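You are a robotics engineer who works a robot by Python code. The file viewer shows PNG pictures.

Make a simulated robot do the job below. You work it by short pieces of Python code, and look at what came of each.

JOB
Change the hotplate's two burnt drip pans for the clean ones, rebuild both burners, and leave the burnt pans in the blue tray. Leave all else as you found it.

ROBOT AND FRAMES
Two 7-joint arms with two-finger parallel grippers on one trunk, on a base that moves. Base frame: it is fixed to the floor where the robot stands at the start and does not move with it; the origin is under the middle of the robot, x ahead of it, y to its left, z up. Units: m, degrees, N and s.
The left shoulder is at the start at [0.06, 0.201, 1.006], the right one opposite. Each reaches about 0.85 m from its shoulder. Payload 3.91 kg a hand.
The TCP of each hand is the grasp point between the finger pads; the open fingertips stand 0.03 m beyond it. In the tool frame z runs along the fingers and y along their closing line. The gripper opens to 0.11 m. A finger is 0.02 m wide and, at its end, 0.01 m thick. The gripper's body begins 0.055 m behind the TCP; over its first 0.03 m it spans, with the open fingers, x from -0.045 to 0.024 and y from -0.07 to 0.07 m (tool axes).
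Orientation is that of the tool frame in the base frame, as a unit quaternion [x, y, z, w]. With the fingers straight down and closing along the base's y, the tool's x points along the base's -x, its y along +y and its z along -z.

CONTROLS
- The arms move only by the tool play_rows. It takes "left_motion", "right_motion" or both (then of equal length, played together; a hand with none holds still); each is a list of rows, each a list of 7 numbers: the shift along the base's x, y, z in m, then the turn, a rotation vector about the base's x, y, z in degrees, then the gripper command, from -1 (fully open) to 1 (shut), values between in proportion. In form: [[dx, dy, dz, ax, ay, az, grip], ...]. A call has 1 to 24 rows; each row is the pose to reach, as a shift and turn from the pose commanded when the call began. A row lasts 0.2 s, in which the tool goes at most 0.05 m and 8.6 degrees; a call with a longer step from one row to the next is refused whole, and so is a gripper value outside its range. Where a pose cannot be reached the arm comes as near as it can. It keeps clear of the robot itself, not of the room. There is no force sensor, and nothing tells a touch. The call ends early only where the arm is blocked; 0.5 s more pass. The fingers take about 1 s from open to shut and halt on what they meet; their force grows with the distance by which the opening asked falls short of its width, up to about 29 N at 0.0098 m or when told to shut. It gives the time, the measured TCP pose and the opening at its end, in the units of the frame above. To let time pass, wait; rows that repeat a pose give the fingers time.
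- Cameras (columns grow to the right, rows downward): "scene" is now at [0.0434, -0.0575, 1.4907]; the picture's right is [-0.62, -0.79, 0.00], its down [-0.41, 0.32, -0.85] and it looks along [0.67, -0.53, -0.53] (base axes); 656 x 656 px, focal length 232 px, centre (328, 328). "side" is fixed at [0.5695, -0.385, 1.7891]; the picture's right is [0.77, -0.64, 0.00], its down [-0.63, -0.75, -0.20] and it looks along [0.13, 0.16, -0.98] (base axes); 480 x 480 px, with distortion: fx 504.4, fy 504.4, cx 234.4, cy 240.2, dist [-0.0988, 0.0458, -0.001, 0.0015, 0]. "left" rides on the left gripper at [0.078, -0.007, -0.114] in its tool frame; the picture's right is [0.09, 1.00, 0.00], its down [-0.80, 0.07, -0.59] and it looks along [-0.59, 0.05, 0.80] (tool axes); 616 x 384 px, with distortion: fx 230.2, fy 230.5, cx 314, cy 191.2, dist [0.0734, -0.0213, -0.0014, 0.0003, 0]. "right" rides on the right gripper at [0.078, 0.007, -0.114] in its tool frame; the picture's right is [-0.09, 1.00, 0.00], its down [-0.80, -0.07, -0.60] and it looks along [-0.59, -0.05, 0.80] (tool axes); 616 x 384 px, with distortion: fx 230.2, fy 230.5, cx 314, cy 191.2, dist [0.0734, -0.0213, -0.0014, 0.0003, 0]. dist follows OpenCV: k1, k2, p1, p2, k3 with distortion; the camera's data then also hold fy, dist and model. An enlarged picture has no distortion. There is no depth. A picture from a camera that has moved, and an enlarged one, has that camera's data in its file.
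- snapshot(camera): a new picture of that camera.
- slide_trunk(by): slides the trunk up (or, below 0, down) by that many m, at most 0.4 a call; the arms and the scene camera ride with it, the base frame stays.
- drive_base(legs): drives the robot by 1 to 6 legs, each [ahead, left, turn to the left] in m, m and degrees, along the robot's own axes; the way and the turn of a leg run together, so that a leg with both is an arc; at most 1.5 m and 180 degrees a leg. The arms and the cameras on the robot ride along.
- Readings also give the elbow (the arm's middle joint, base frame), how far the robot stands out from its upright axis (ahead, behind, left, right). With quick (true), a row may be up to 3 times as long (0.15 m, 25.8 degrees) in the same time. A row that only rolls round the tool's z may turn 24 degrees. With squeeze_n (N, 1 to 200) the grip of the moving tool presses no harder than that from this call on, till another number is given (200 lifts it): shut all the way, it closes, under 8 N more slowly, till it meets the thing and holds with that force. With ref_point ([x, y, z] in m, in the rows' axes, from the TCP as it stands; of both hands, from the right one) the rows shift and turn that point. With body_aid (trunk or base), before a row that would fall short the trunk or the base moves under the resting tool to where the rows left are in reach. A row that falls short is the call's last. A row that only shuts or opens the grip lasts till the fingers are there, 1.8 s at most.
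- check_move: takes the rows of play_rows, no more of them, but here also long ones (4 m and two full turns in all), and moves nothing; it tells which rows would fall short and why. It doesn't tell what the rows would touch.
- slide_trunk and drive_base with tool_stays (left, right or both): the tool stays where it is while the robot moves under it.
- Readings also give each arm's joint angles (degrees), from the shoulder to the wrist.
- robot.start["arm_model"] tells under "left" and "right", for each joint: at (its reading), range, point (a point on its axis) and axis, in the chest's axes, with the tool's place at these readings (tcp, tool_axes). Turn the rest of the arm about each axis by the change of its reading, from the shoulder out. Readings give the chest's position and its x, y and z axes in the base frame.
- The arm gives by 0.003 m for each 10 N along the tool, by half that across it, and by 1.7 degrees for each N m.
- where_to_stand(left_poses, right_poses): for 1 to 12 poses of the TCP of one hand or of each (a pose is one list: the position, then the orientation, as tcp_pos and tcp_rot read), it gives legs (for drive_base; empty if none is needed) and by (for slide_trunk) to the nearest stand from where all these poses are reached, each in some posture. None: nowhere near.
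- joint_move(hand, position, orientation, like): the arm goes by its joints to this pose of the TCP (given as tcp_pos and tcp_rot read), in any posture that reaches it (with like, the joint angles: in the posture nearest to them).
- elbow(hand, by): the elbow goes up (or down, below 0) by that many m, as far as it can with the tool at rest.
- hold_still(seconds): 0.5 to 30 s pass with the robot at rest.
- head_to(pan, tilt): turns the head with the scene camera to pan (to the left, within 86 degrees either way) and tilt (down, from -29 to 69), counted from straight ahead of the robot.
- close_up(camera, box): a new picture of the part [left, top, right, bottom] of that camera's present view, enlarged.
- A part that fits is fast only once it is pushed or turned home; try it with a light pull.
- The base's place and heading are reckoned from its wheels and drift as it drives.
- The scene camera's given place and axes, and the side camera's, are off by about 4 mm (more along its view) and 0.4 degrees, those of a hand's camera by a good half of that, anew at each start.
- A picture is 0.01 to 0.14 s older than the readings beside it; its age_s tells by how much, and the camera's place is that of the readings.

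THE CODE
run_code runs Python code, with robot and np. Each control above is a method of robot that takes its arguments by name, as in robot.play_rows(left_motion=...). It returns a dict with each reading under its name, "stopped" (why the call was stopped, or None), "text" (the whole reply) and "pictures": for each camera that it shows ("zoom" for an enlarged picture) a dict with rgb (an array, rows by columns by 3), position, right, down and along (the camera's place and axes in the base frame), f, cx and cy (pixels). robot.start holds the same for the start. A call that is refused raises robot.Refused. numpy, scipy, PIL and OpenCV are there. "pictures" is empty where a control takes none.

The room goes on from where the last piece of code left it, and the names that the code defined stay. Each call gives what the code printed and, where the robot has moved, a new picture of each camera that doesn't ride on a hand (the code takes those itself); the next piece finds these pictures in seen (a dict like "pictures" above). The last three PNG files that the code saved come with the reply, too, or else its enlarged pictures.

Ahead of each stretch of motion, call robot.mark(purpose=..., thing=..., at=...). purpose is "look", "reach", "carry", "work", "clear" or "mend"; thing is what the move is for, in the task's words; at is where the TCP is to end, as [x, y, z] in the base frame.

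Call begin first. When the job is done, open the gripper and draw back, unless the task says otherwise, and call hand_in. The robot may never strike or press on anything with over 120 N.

Request:
begin()

```text
The code runs in /workdir/runs/start0.
time: 0.0
left_tcp_pos: [0.4435, -0.0427, 1.0398]
left_tcp_rot: [-0.001, 1.0, 0.001, 0.0]
left_grip_width: 0.1101
left_joint angles: [-42.3, 37.8, -5.3, 76.0, -12.7, 79.0, 41.6]
left_elbow: [0.2135, 0.1589, 1.3067]
right_tcp_pos: [0.3059, -0.4139, 1.0493]
right_tcp_rot: [0.0, 1.0, 0.001, 0.0]
right_grip_width: 0.1102
right_joint angles: [25.3, -7.2, 0.2, 102.4, -18.6, 76.7, -22.0]
right_elbow: [0.0216, -0.301, 1.3296]
trunk travel left (down, up): [-0.45, 0.14]
robot x, y, heading: [0.0004, -0.0009, -0.2]
stands out: [0.497, 0.287, 0.298, 0.484]
chest position: [0.0013, -0.0005, 1.005]
chest axes: [[1.0, 0.0, -0.0013], [0.0, 1.0, 0.001], [0.0013, -0.001, 1.0]]
head pan, tilt: [-38.1, 31.6]
at 0 s; pictures: scene, side
```

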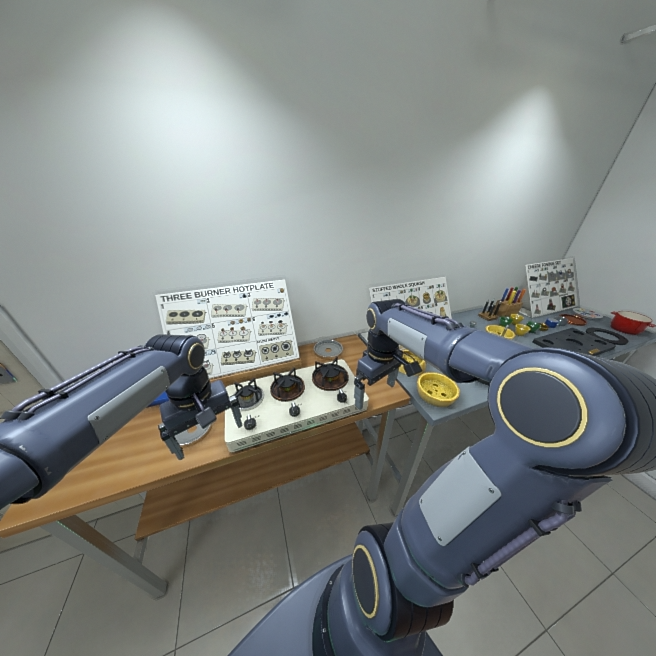

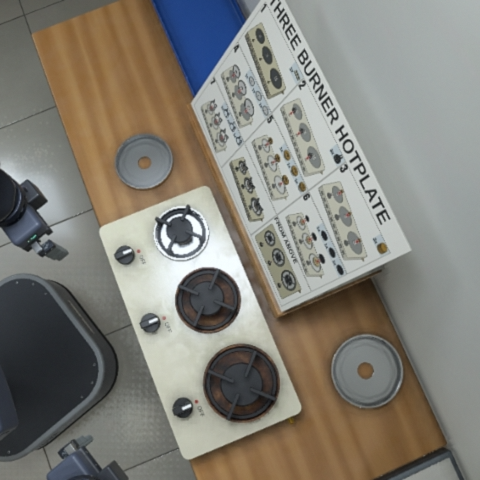

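```python
from PIL import Image
import json
print({k:(v if k not in ('pictures','arm_model','text') else '...') for k,v in robot.start.items()})
for k,v in robot.start['pictures'].items():
    print(k,{a:(b if a!='rgb' else b.shape) for a,b in v.items()})
r=robot.close_up(camera='scene',box=[150,270,310,385]); Image.fromarray(r['pictures']['zoom']['rgb']).save('a.png')
print({a:(b if a!='rgb' else b.shape) for a,b in r['pictures']['zoom'].items()})
r=robot.close_up(camera='side',box=[180,0,420,320]); Image.fromarray(r['pictures']['zoom']['rgb']).save('b.png')
r=robot.close_up(camera='side',box=[90,180,330,460]); Image.fromarray(r['pictures']['zoom']['rgb']).save('c.png')
```

```text
{'stopped': None, 'text': '...', 'time': 0.0, 'left_tcp_pos': [0.4435, -0.0427, 1.0398], 'left_tcp_rot': [-0.001, 1.0, 0.001, 0.0], 'left_grip_width': 0.1101, 'left_joint angles': [-42.3, 37.8, -5.3, 76.0, -12.7, 79.0, 41.6], 'left_elbow': [0.2135, 0.1589, 1.3067], 'right_tcp_pos': [0.3059, -0.4139, 1.0493], 'right_tcp_rot': [0.0, 1.0, 0.001, 0.0], 'right_grip_width': 0.1102, 'right_joint angles': [25.3, -7.2, 0.2, 102.4, -18.6, 76.7, -22.0], 'right_elbow': [0.0216, -0.301, 1.3296], 'trunk travel left (down, up)': [-0.45, 0.14], 'robot x, y, heading': [0.0004, -0.0009, -0.2], 'stands out': [0.497, 0.287, 0.298, 0.484], 'chest position': [0.0013, -0.0005, 1.005], 'chest axes': [[1.0, 0.0, -0.0013], [0.0, 1.0, 0.001], [0.0013, -0.001, 1.0]], 'head pan, tilt': [-38.1, 31.6], 'pictures': '...', 'arm_model': '...'}
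scene {'position': array([ 0.0434, -0.0575,  1.4907]), 'right': array([-0.6174, -0.7866,  0.    ]), 'down': array([-0.4134,  0.3245, -0.8508]), 'along': array([ 0.6692, -0.5253, -0.5256]), 'f': 232.3, 'cx': 328.0, 'cy': 328.0, 'age_s': 0.11, 'rgb': (656, 656, 3)}
right {'position': array([ 0.2272, -0.4073,  1.1633]), 'right': array([8.810e-02, 9.961e-01, 9.000e-04]), 'down': array([ 0.8012, -0.0715,  0.5941]), 'along': array([ 0.5918, -0.0517, -0.8044]), 'f': 230.2, 'cx': 314.0, 'cy': 191.2, 'fy': 230.5, 'dist': array([ 0.0734, -0.0213, -0.0014,  0.0003,  0.    ]), 'model': 'radial', 'age_s': 0.121, 'rgb': (384, 616, 3)}
left {'position': array([ 0.3662, -0.049 ,  1.1533]), 'right': array([-0.088 ,  0.9961,  0.    ]), 'down': array([0.8004, 0.0707, 0.5954]), 'along': array([ 0.593 ,  0.0524, -0.8035]), 'f': 230.2, 'cx': 314.0, 'cy': 191.2, 'fy': 230.5, 'dist': array([ 0.0734, -0.0213, -0.0014,  0.0003,  0.    ]), 'model': 'radial', 'age_s': 0.105, 'rgb': (384, 616, 3)}
side {'position': array([ 0.5695, -0.385 ,  1.7891]), 'right': array([ 0.7655, -0.6434,  0.    ]), 'down': array([-0.6298, -0.7494, -0.2043]), 'along': array([ 0.1315,  0.1564, -0.9789]), 'f': 504.4, 'cx': 234.4, 'cy': 240.2, 'fy': 504.4, 'dist': array([-0.0988,  0.0458, -0.001 ,  0.0015,  0.    ]), 'model': 'radial', 'age_s': 0.101, 'rgb': (480, 480, 3)}
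{'position': array([ 0.0434, -0.0575,  1.4907]), 'right': array([-0.6174, -0.7866,  0.    ]), 'down': array([-0.4134,  0.3245, -0.8508]), 'along': array([ 0.6692, -0.5253, -0.5256]), 'f': 952.4, 'cx': 729.8, 'cy': 330.1, 'age_s': 0.11, 'rgb': (656, 656, 3)}
at 0 s; pictures: a.png, b.png, c.png
```

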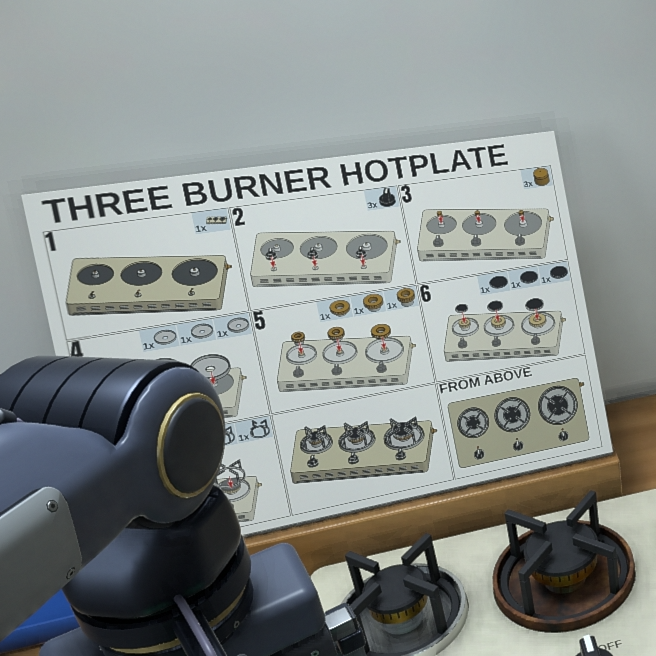

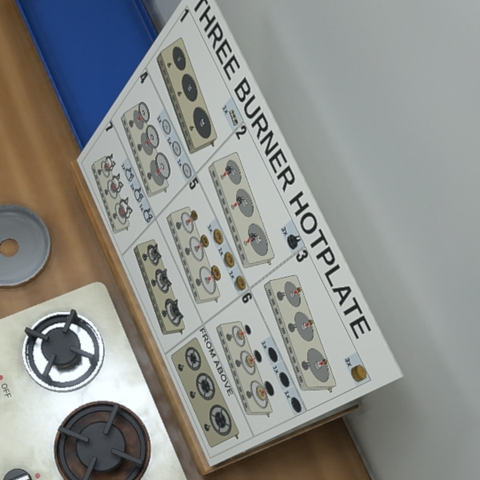

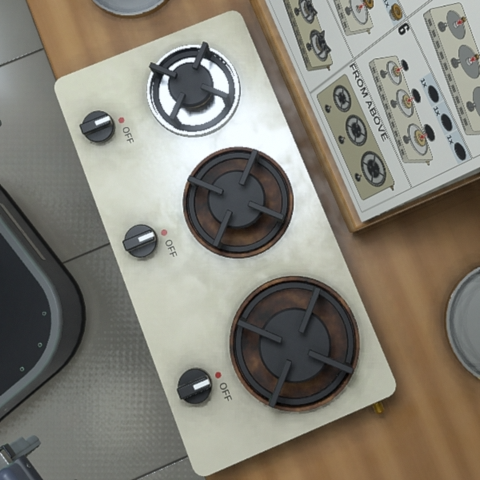

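```python
def zoom(cam,box,name=None,up=None):
    r=robot.close_up(camera=cam,box=box); p=r['pictures']['zoom']
    im=Image.fromarray(p['rgb'])
    if up: im=im.resize((int(im.width*up),int(im.height*up)),Image.BICUBIC)
    if name: im.save(name)
    return p
p=zoom('scene',[200,285,300,345],'a.png',1.5)
p=zoom('scene',[225,345,355,415],'b.png',1.5)
p=zoom('scene',[205,320,305,375],'c.png',1.5)
```

```text
at 0 s; pictures: a.png, b.png, c.png
```

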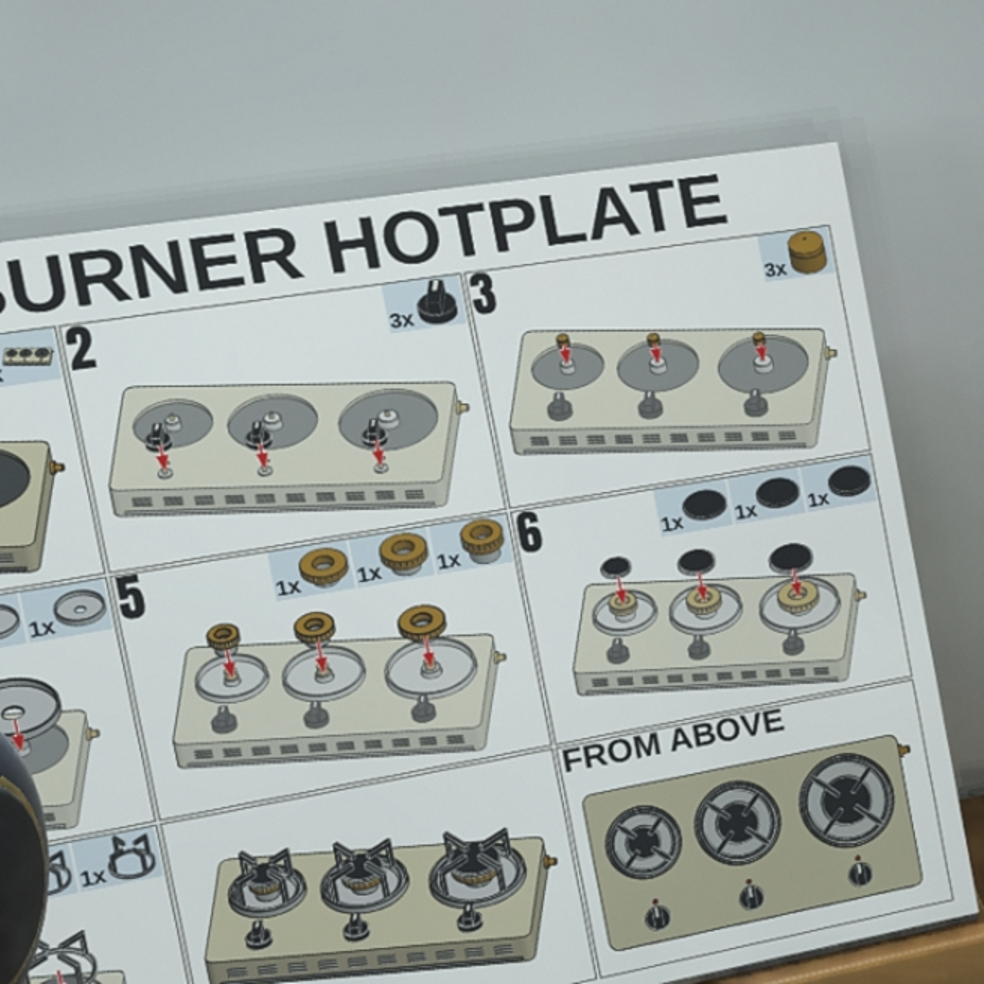

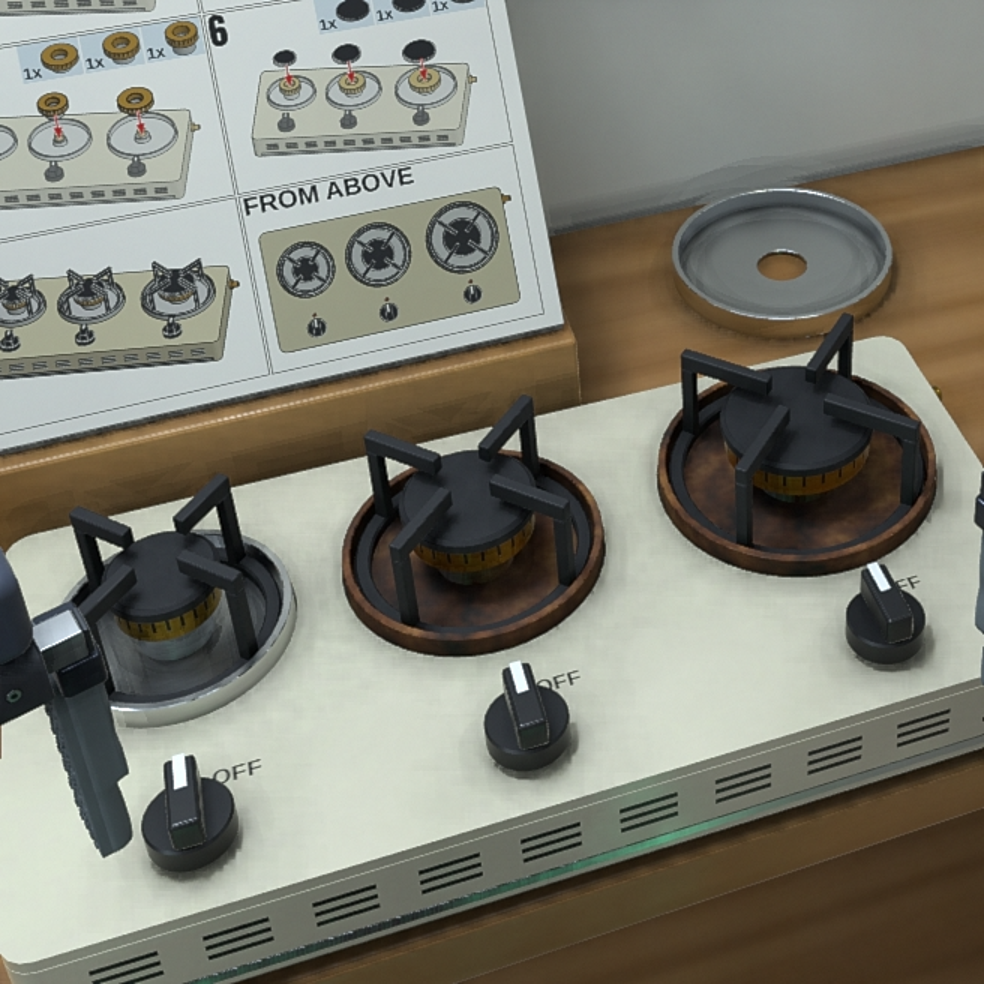

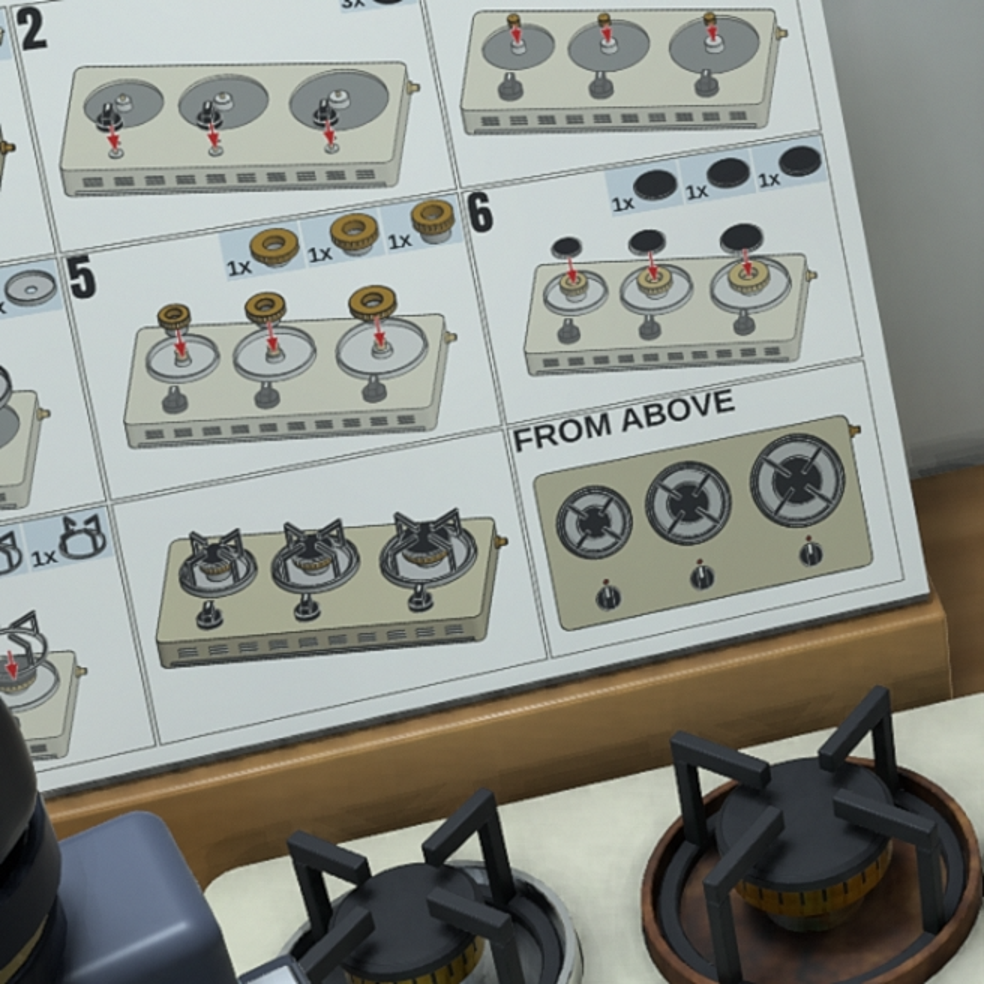

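```python
import cv2
def snap(cam,name=None,up=None):
    r=robot.snapshot(camera=cam); p=r['pictures'][cam]
    im=Image.fromarray(p['rgb'])
    if up: im=im.resize((int(im.width*up),int(im.height*up)),Image.BICUBIC)
    if name: im.save(name)
    return p
pl=snap('left','a.png',2); pr=snap('right','b.png',2)
ps=snap('side','c.png',2)
print(robot.start['arm_model'])
```

```text
{'left': {'at': [-42.31, 37.81, -5.29, 76.03, -12.73, 79.05, 41.61], 'range': [[-129.0, 129.0], [-84.0, 118.0], [-147.0, 147.0], [2.0, 152.0], [-164.0, 164.0], [-115.0, 115.0], [-172.0, 172.0]], 'point': [[0.0589, 0.1471, -0.151], [0.0587, 0.2024, 0.0001], [0.1045, 0.1907, 0.0898], [0.2115, 0.1633, 0.299], [0.2848, 0.0981, 0.2803], [0.4406, -0.0402, 0.2404], [0.4408, -0.0403, 0.1704]], 'axis': [[-0.0012, 0.3438, 0.939], [0.6735, 0.6944, -0.2534], [-0.4522, 0.1159, -0.8844], [0.6168, 0.7569, -0.2162], [-0.7344, 0.6522, 0.188], [0.6641, 0.7477, 0.0003], [-0.0018, 0.0011, 1.0]], 'slides': [False, False, False, False, False, False, False], 'tcp': [0.441, -0.0405, 0.0354], 'tool_axes': [[-1.0, 0.0, -0.0018], [0.0, 1.0, -0.0011], [0.0018, -0.0011, -1.0]]}, 'right': {'at': [25.27, -7.16, 0.23, 102.4, -18.56, 76.68, -22.01], 'range': [[-129.0, 129.0], [-84.0, 118.0], [-147.0, 147.0], [2.0, 152.0], [-164.0, 164.0], [-115.0, 115.0], [-172.0, 172.0]], 'point': [[0.0589, -0.1454, -0.1507], [0.0587, -0.2004, 0.0005], [0.0471, -0.2297, 0.0969], [0.0201, -0.2982, 0.3218], [0.1103, -0.3346, 0.2989], [0.3017, -0.412, 0.2504], [0.3018, -0.4121, 0.1804]], 'axis': [[0.0012, 0.342, -0.9397], [0.4265, 0.8498, 0.3098], [-0.114, -0.2893, 0.9504], [0.4229, 0.8515, 0.3099], [0.9025, -0.365, -0.2287], [0.3749, 0.9271, 0.0], [0.0017, -0.0007, -1.0]], 'slides': [False, False, False, False, False, False, False], 'tcp': [0.3021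, -0.4122, 0.0454], 'tool_axes': [[-1.0, 0.0001, -0.0017], [0.0001, 1.0, -0.0007], [0.0017, -0.0007, -1.0]]}}
at 0 s; pictures: a.png, b.png, c.png
```

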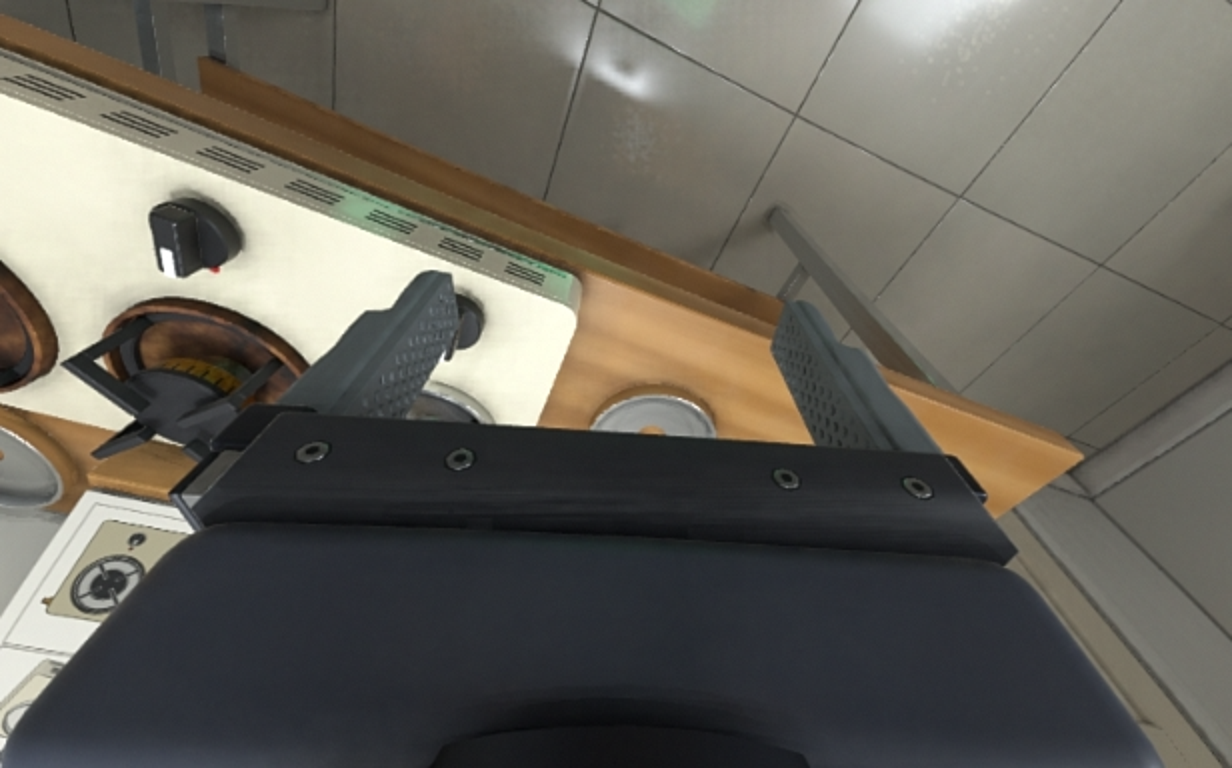

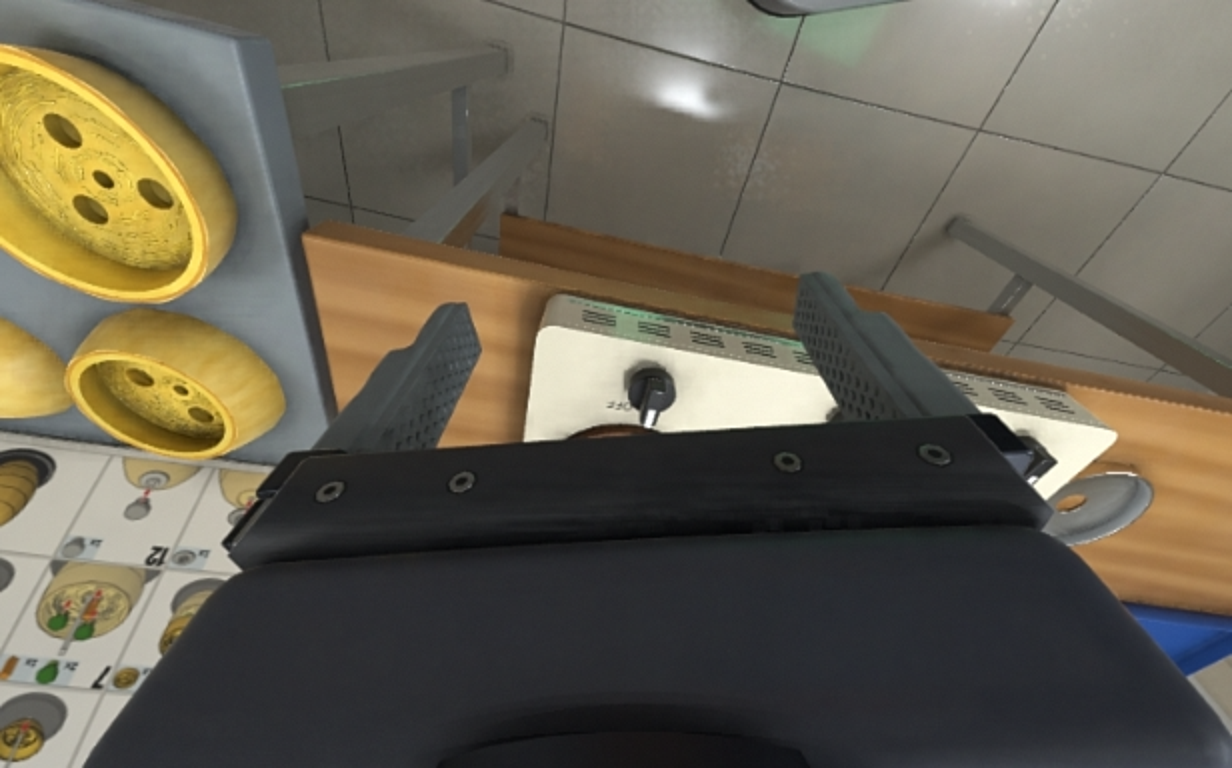

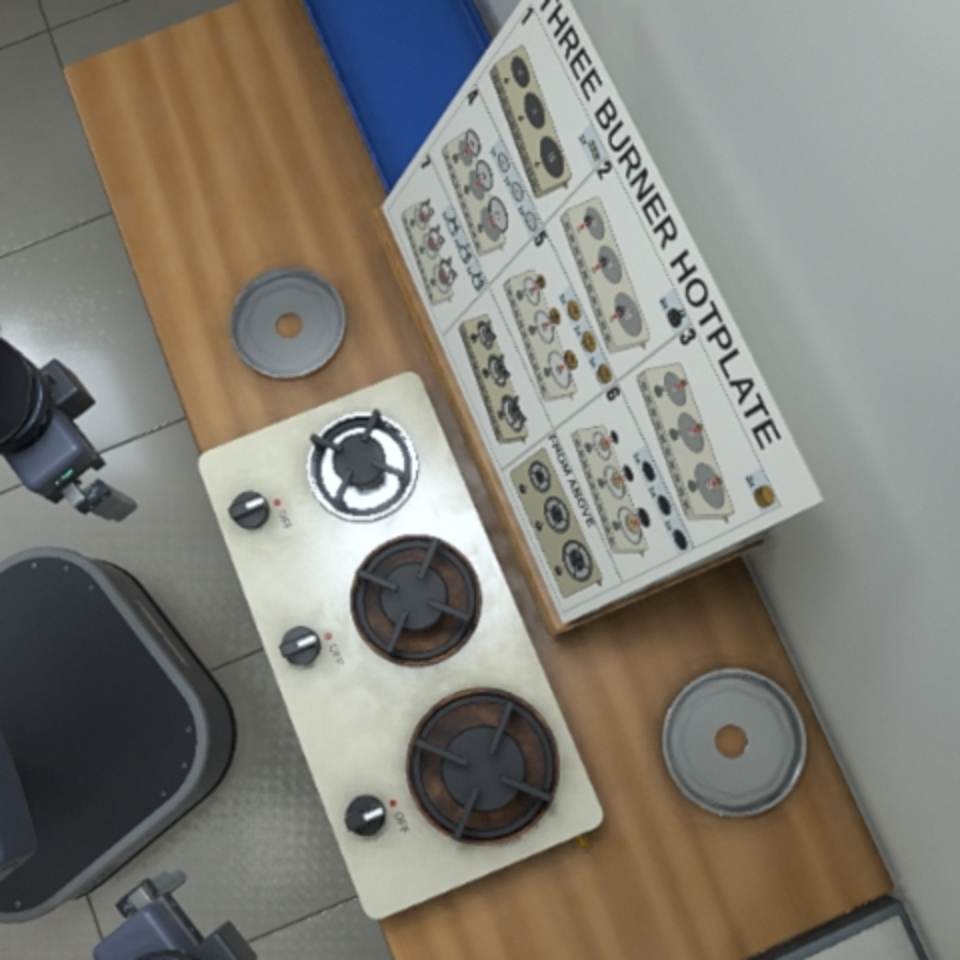

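```python
def ray(p,u,v):
    f=p['f']; fy=p.get('fy',f)
    if 'dist' in p and p['dist'] is not None:
        K=np.array([[f,0,p['cx']],[0,fy,p['cy']],[0,0,1.]])
        x,y=cv2.undistortPointsIter(np.array([[[u,v]]],float),K,np.array(p['dist'],float),None,None,(cv2.TERM_CRITERIA_COUNT|cv2.TERM_CRITERIA_EPS,50,1e-9))[0,0]
    else: x=(u-p['cx'])/f; y=(v-p['cy'])/fy
    d=np.array(p['along'])+x*np.array(p['right'])+y*np.array(p['down'])
    return np.array(p['position'],float),d/np.linalg.norm(d)
def proj(p,P):
    P=np.atleast_2d(P)-np.array(p['position'])
    z=P@np.array(p['along']); x=P@np.array(p['right'])/z; y=P@np.array(p['down'])/z
    if 'dist' in p and p['dist'] is not None:
        k1,k2,p1,p2,k3=p['dist']; r2=x*x+y*y; c=1+k1*r2+k2*r2**2+k3*r2**3
        x,y=x*c+2*p1*x*y+p2*(r2+2*x*x), y*c+p1*(r2+2*y*y)+2*p2*x*y
    return np.stack([p['cx']+p['f']*x,p['cy']+p.get('fy',p['f'])*y],-1)
def onz(p,u,v,z):
    o,d=ray(p,u,v); return o+d*(z-o[2])/d[2]
def tri(*obs):
    A=np.zeros((3,3)); b=np.zeros(3); rs=[]
    for p,u,v in obs:
        o,d=ray(p,u,v); M=np.eye(3)-np.outer(d,d); A+=M; b+=M@o; rs.append((o,M))
    X=np.linalg.solve(A,b)
    return X,[round(float(np.linalg.norm(M@(X-o))),4) for o,M in rs]
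np.set_printoptions(precision=4,suppress=True,linewidth=160)
def grid(p,name,up=1.5,step=50,crop=None):
    im=p['rgb'].copy()
    x0=y0=0
    if crop: x0,y0,x1,y1=crop; im=im[y0:y1,x0:x1]
    im=cv2.resize(im,None,fx=up,fy=up,interpolation=cv2.INTER_CUBIC)
    Image.fromarray(im).save(name)
Z={}
Z['sc_big']=zoom('scene',[305,352,355,402],'a.png',1.5)
Z['sc_mid']=zoom('scene',[262,362,312,412],'b.png',1.5)
Z['sd_big']=zoom('side',[195,337,285,427],'c.png',2)
for k in Z: print(k,Z[k]['f'],Z[k]['cx'],Z[k]['cy'],Z[k]['rgb'].shape)
```

```text
sc_big 3047.7 301.8 -314.9 (656, 656, 3)
sc_mid 3047.7 865.9 -446.1 (656, 656, 3)
sd_big 2618.7 210.9 -504.8 (480, 480, 3)
at 0 s; pictures: a.png, b.png, c.png
```

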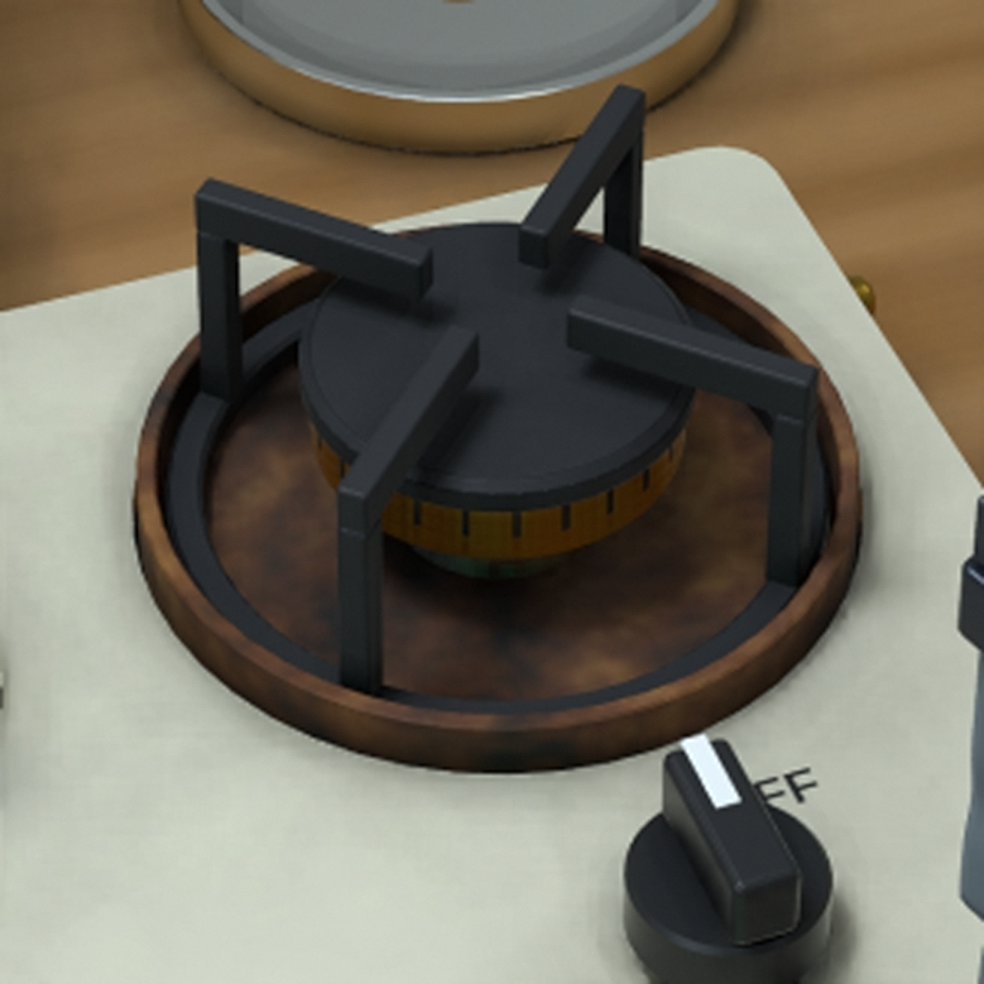

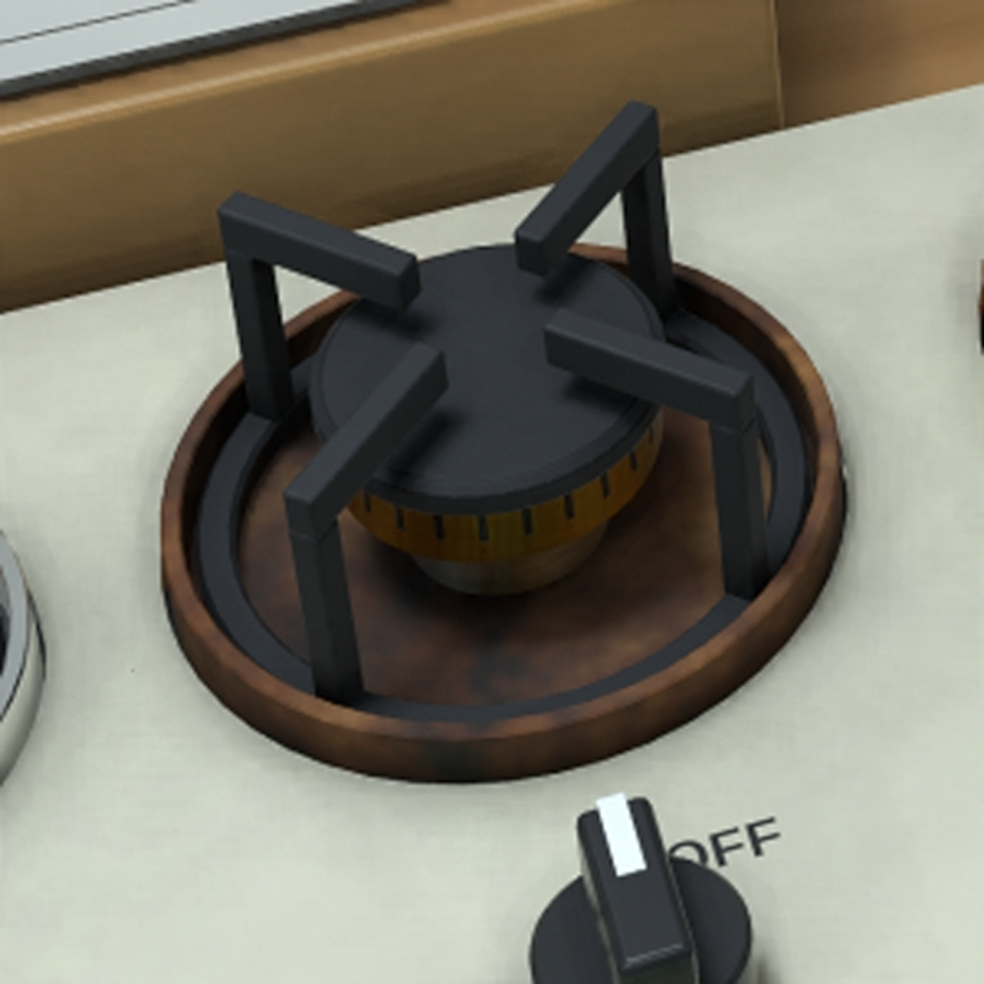

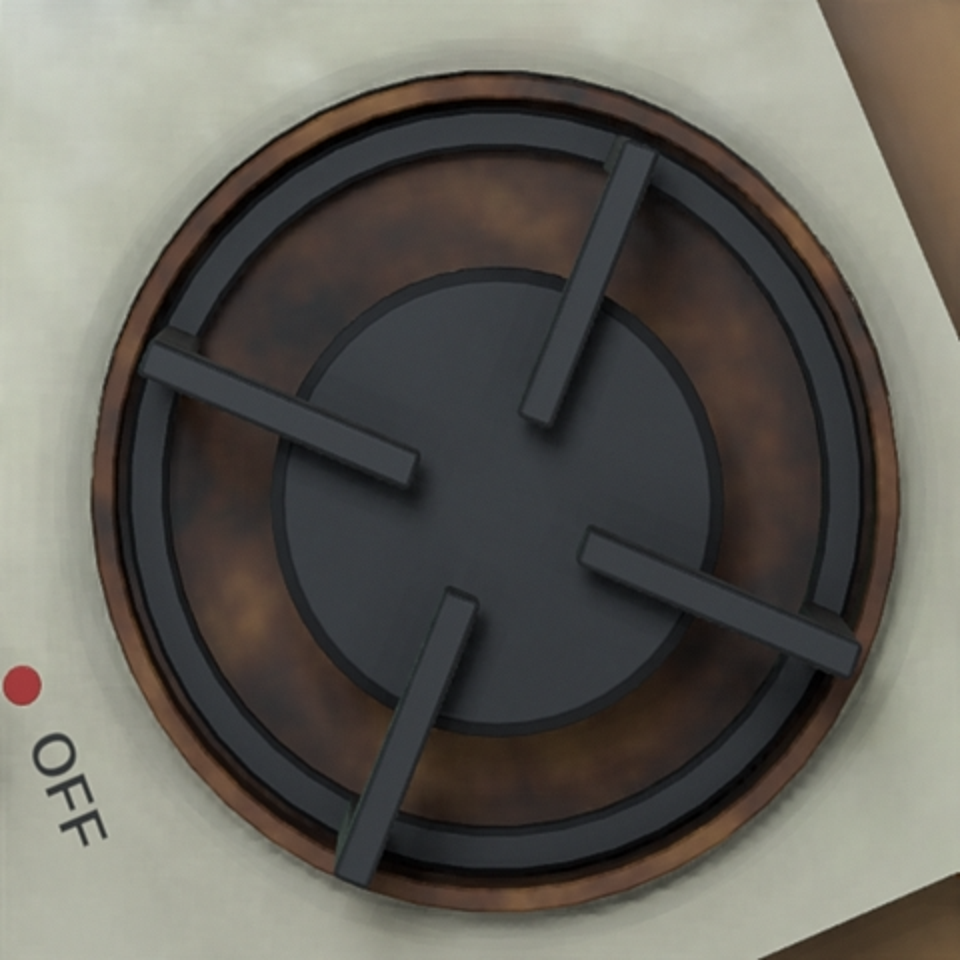

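```python
def T(a,ua,pa,b,ub,pb): return tri((Z[a],pa[0]/ua,pa[1]/ua),(Z[b],pb[0]/ub,pb[1]/ub))
prs={'Ao':((351,489),(150,357)),'Bo':((204,187),(642,148)),'Co':((630,88),(853,661)),'Do':((812,374),(352,880)),
'Ai':((467,331),(413,468)),'Bi':((427,257),(537,420)),'Ci':((533,231),(585,543)),'Di':((573,305),(463,595))}
for k,(a,b) in prs.items(): print(k,*T('sc_big',1.5,a,'sd_big',2,b))
Z['sd_mid']=zoom('side',[168,260,248,340],'a.png',2)
Z['sd_pb']=zoom('side',[322,326,412,416],'b.png',2)
Z['sc_pb']=zoom('scene',[305,325,355,375],'c.png',1.5)
```

```text
Ao [ 0.5074 -0.3937  0.9452] [0.0049, 0.0049]
Bo [ 0.5868 -0.4193  0.9458] [0.0052, 0.0052]
Co [ 0.561  -0.4993  0.9453] [0.0057, 0.0057]
Do [ 0.4812 -0.474   0.9445] [0.0055, 0.0055]
Ai [ 0.5276 -0.4336  0.9443] [0.0057, 0.0057]
Bi [ 0.5472 -0.4403  0.9445] [0.0054, 0.0054]
Ci [ 0.5408 -0.4593  0.9448] [0.0056, 0.0056]
Di [ 0.5213 -0.453   0.944 ] [0.0055, 0.0055]
at 0 s; pictures: a.png, b.png, c.png
```

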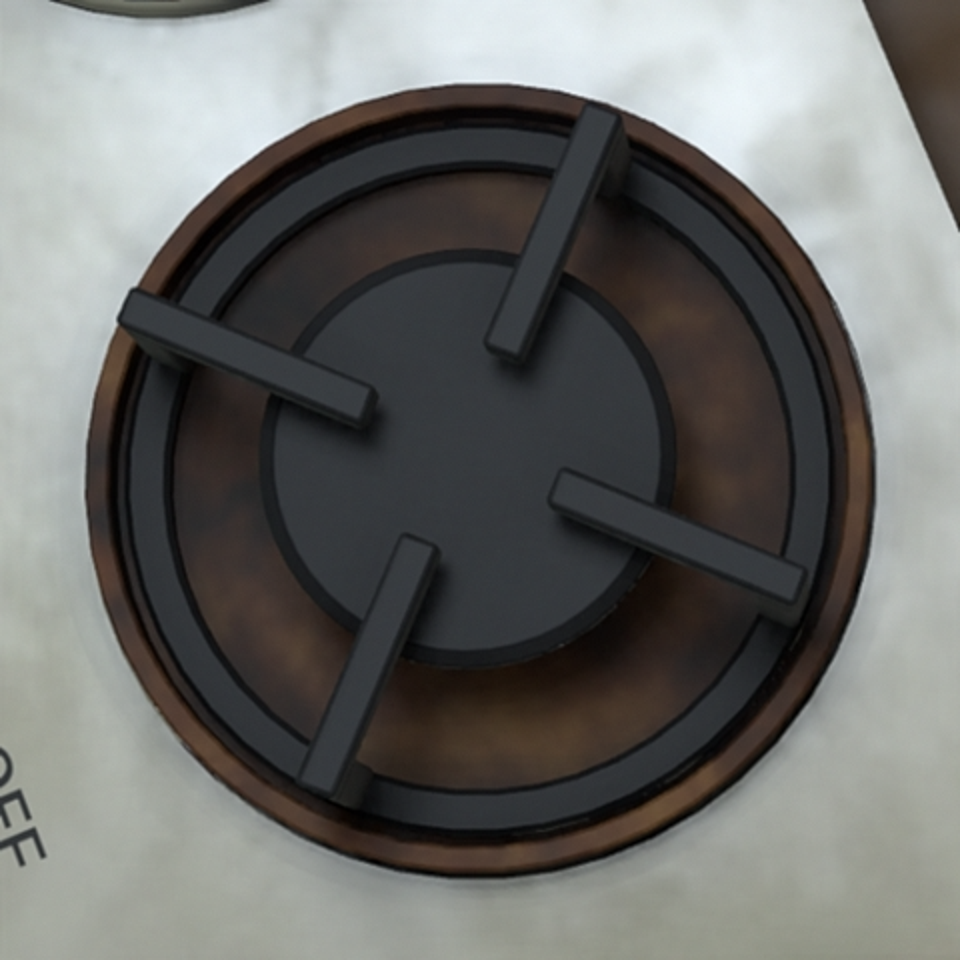

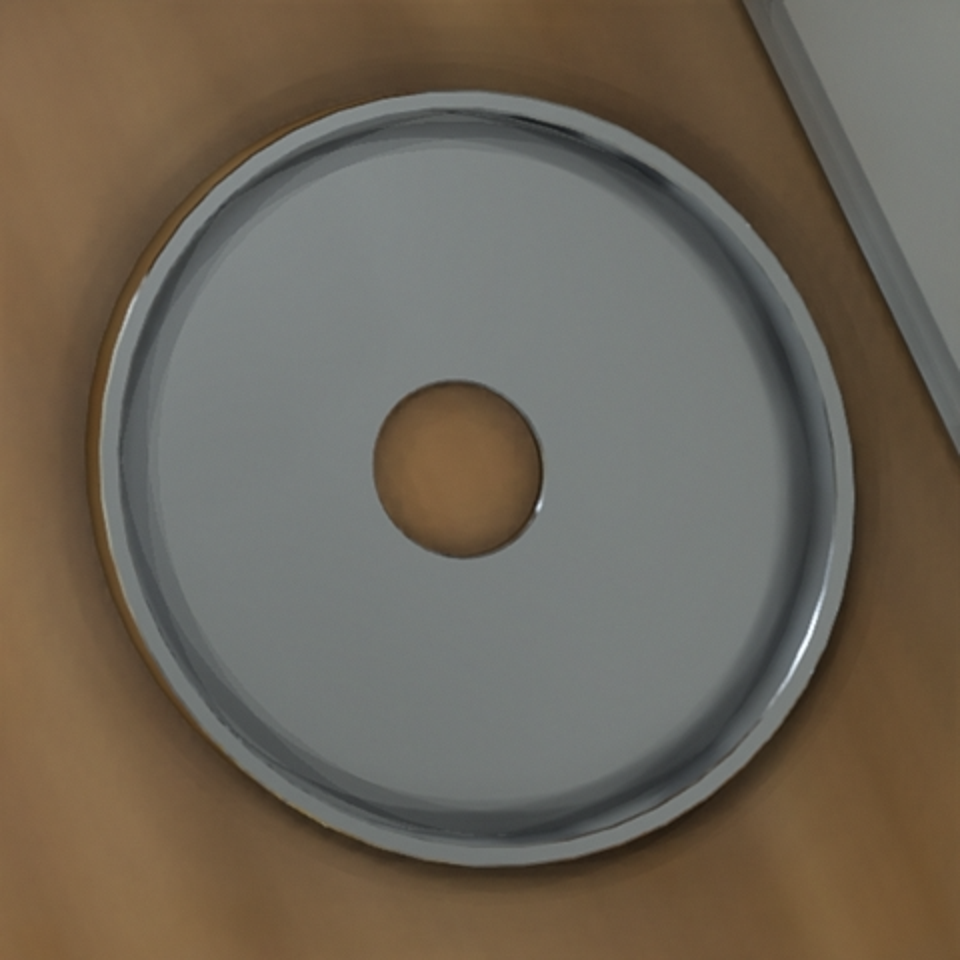

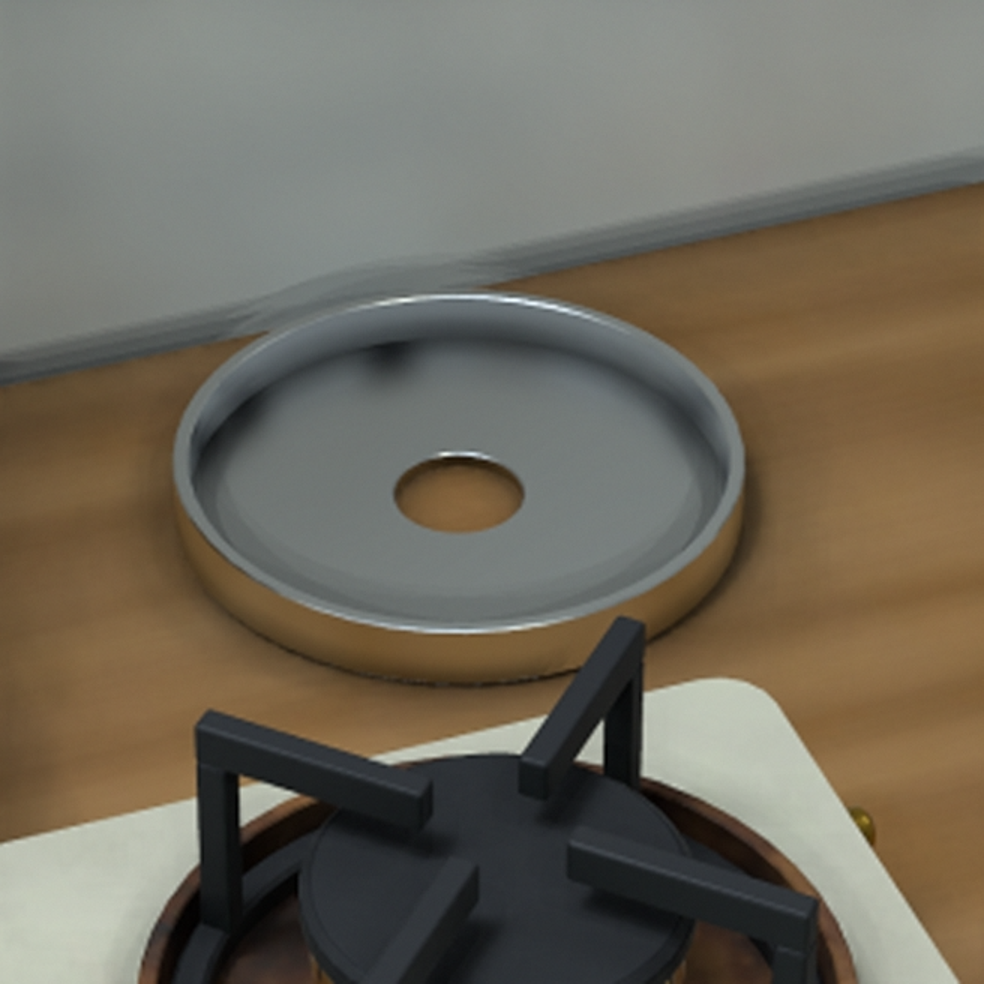

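```python
prs={'Ao':((297,497),(126,306)),'Bo':((229,200),(603,108)),'Co':((647,104),(801,585)),'Do':((746,384),(318,788)),
'Ai':((434,348),(368,402)),'Bi':((408,261),(503,349)),'Ci':((526,237),(558,487)),'Di':((554,320),(419,540))}
for k,(a,b) in prs.items(): print(k,*T('sc_mid',1.5,a,'sd_mid',2,b))
print('hole big pan',*T('sc_pb',1.5,(459,492),'sd_pb',2,(459,468)))
Z['sd_pm']=zoom('side',[104,122,184,202],'a.png',2)
Z['sd_tray']=zoom('side',[120,0,280,160],'b.png',2)
Z['sc_left']=zoom('scene',[90,330,250,490],'c.png',1.5)
```

```text
Ao [ 0.5585 -0.2526  0.9459] [0.0038, 0.0038]
Bo [ 0.6274 -0.2749  0.9472] [0.0045, 0.0045]
Co [ 0.6053 -0.3446  0.9463] [0.0051, 0.0051]
Do [ 0.5364 -0.3224  0.9451] [0.0046, 0.0046]
Ai [ 0.5755 -0.2857  0.9455] [0.0047, 0.0047]
Bi [ 0.5949 -0.292   0.9471] [0.0044, 0.0044]
Ci [ 0.5886 -0.3115  0.9459] [0.0041, 0.0041]
Di [ 0.5688 -0.305   0.9454] [0.0045, 0.0045]
hole big pan [ 0.72   -0.5821  0.842 ] [0.0066, 0.0066]
at 0 s; pictures: a.png, b.png, c.png
```

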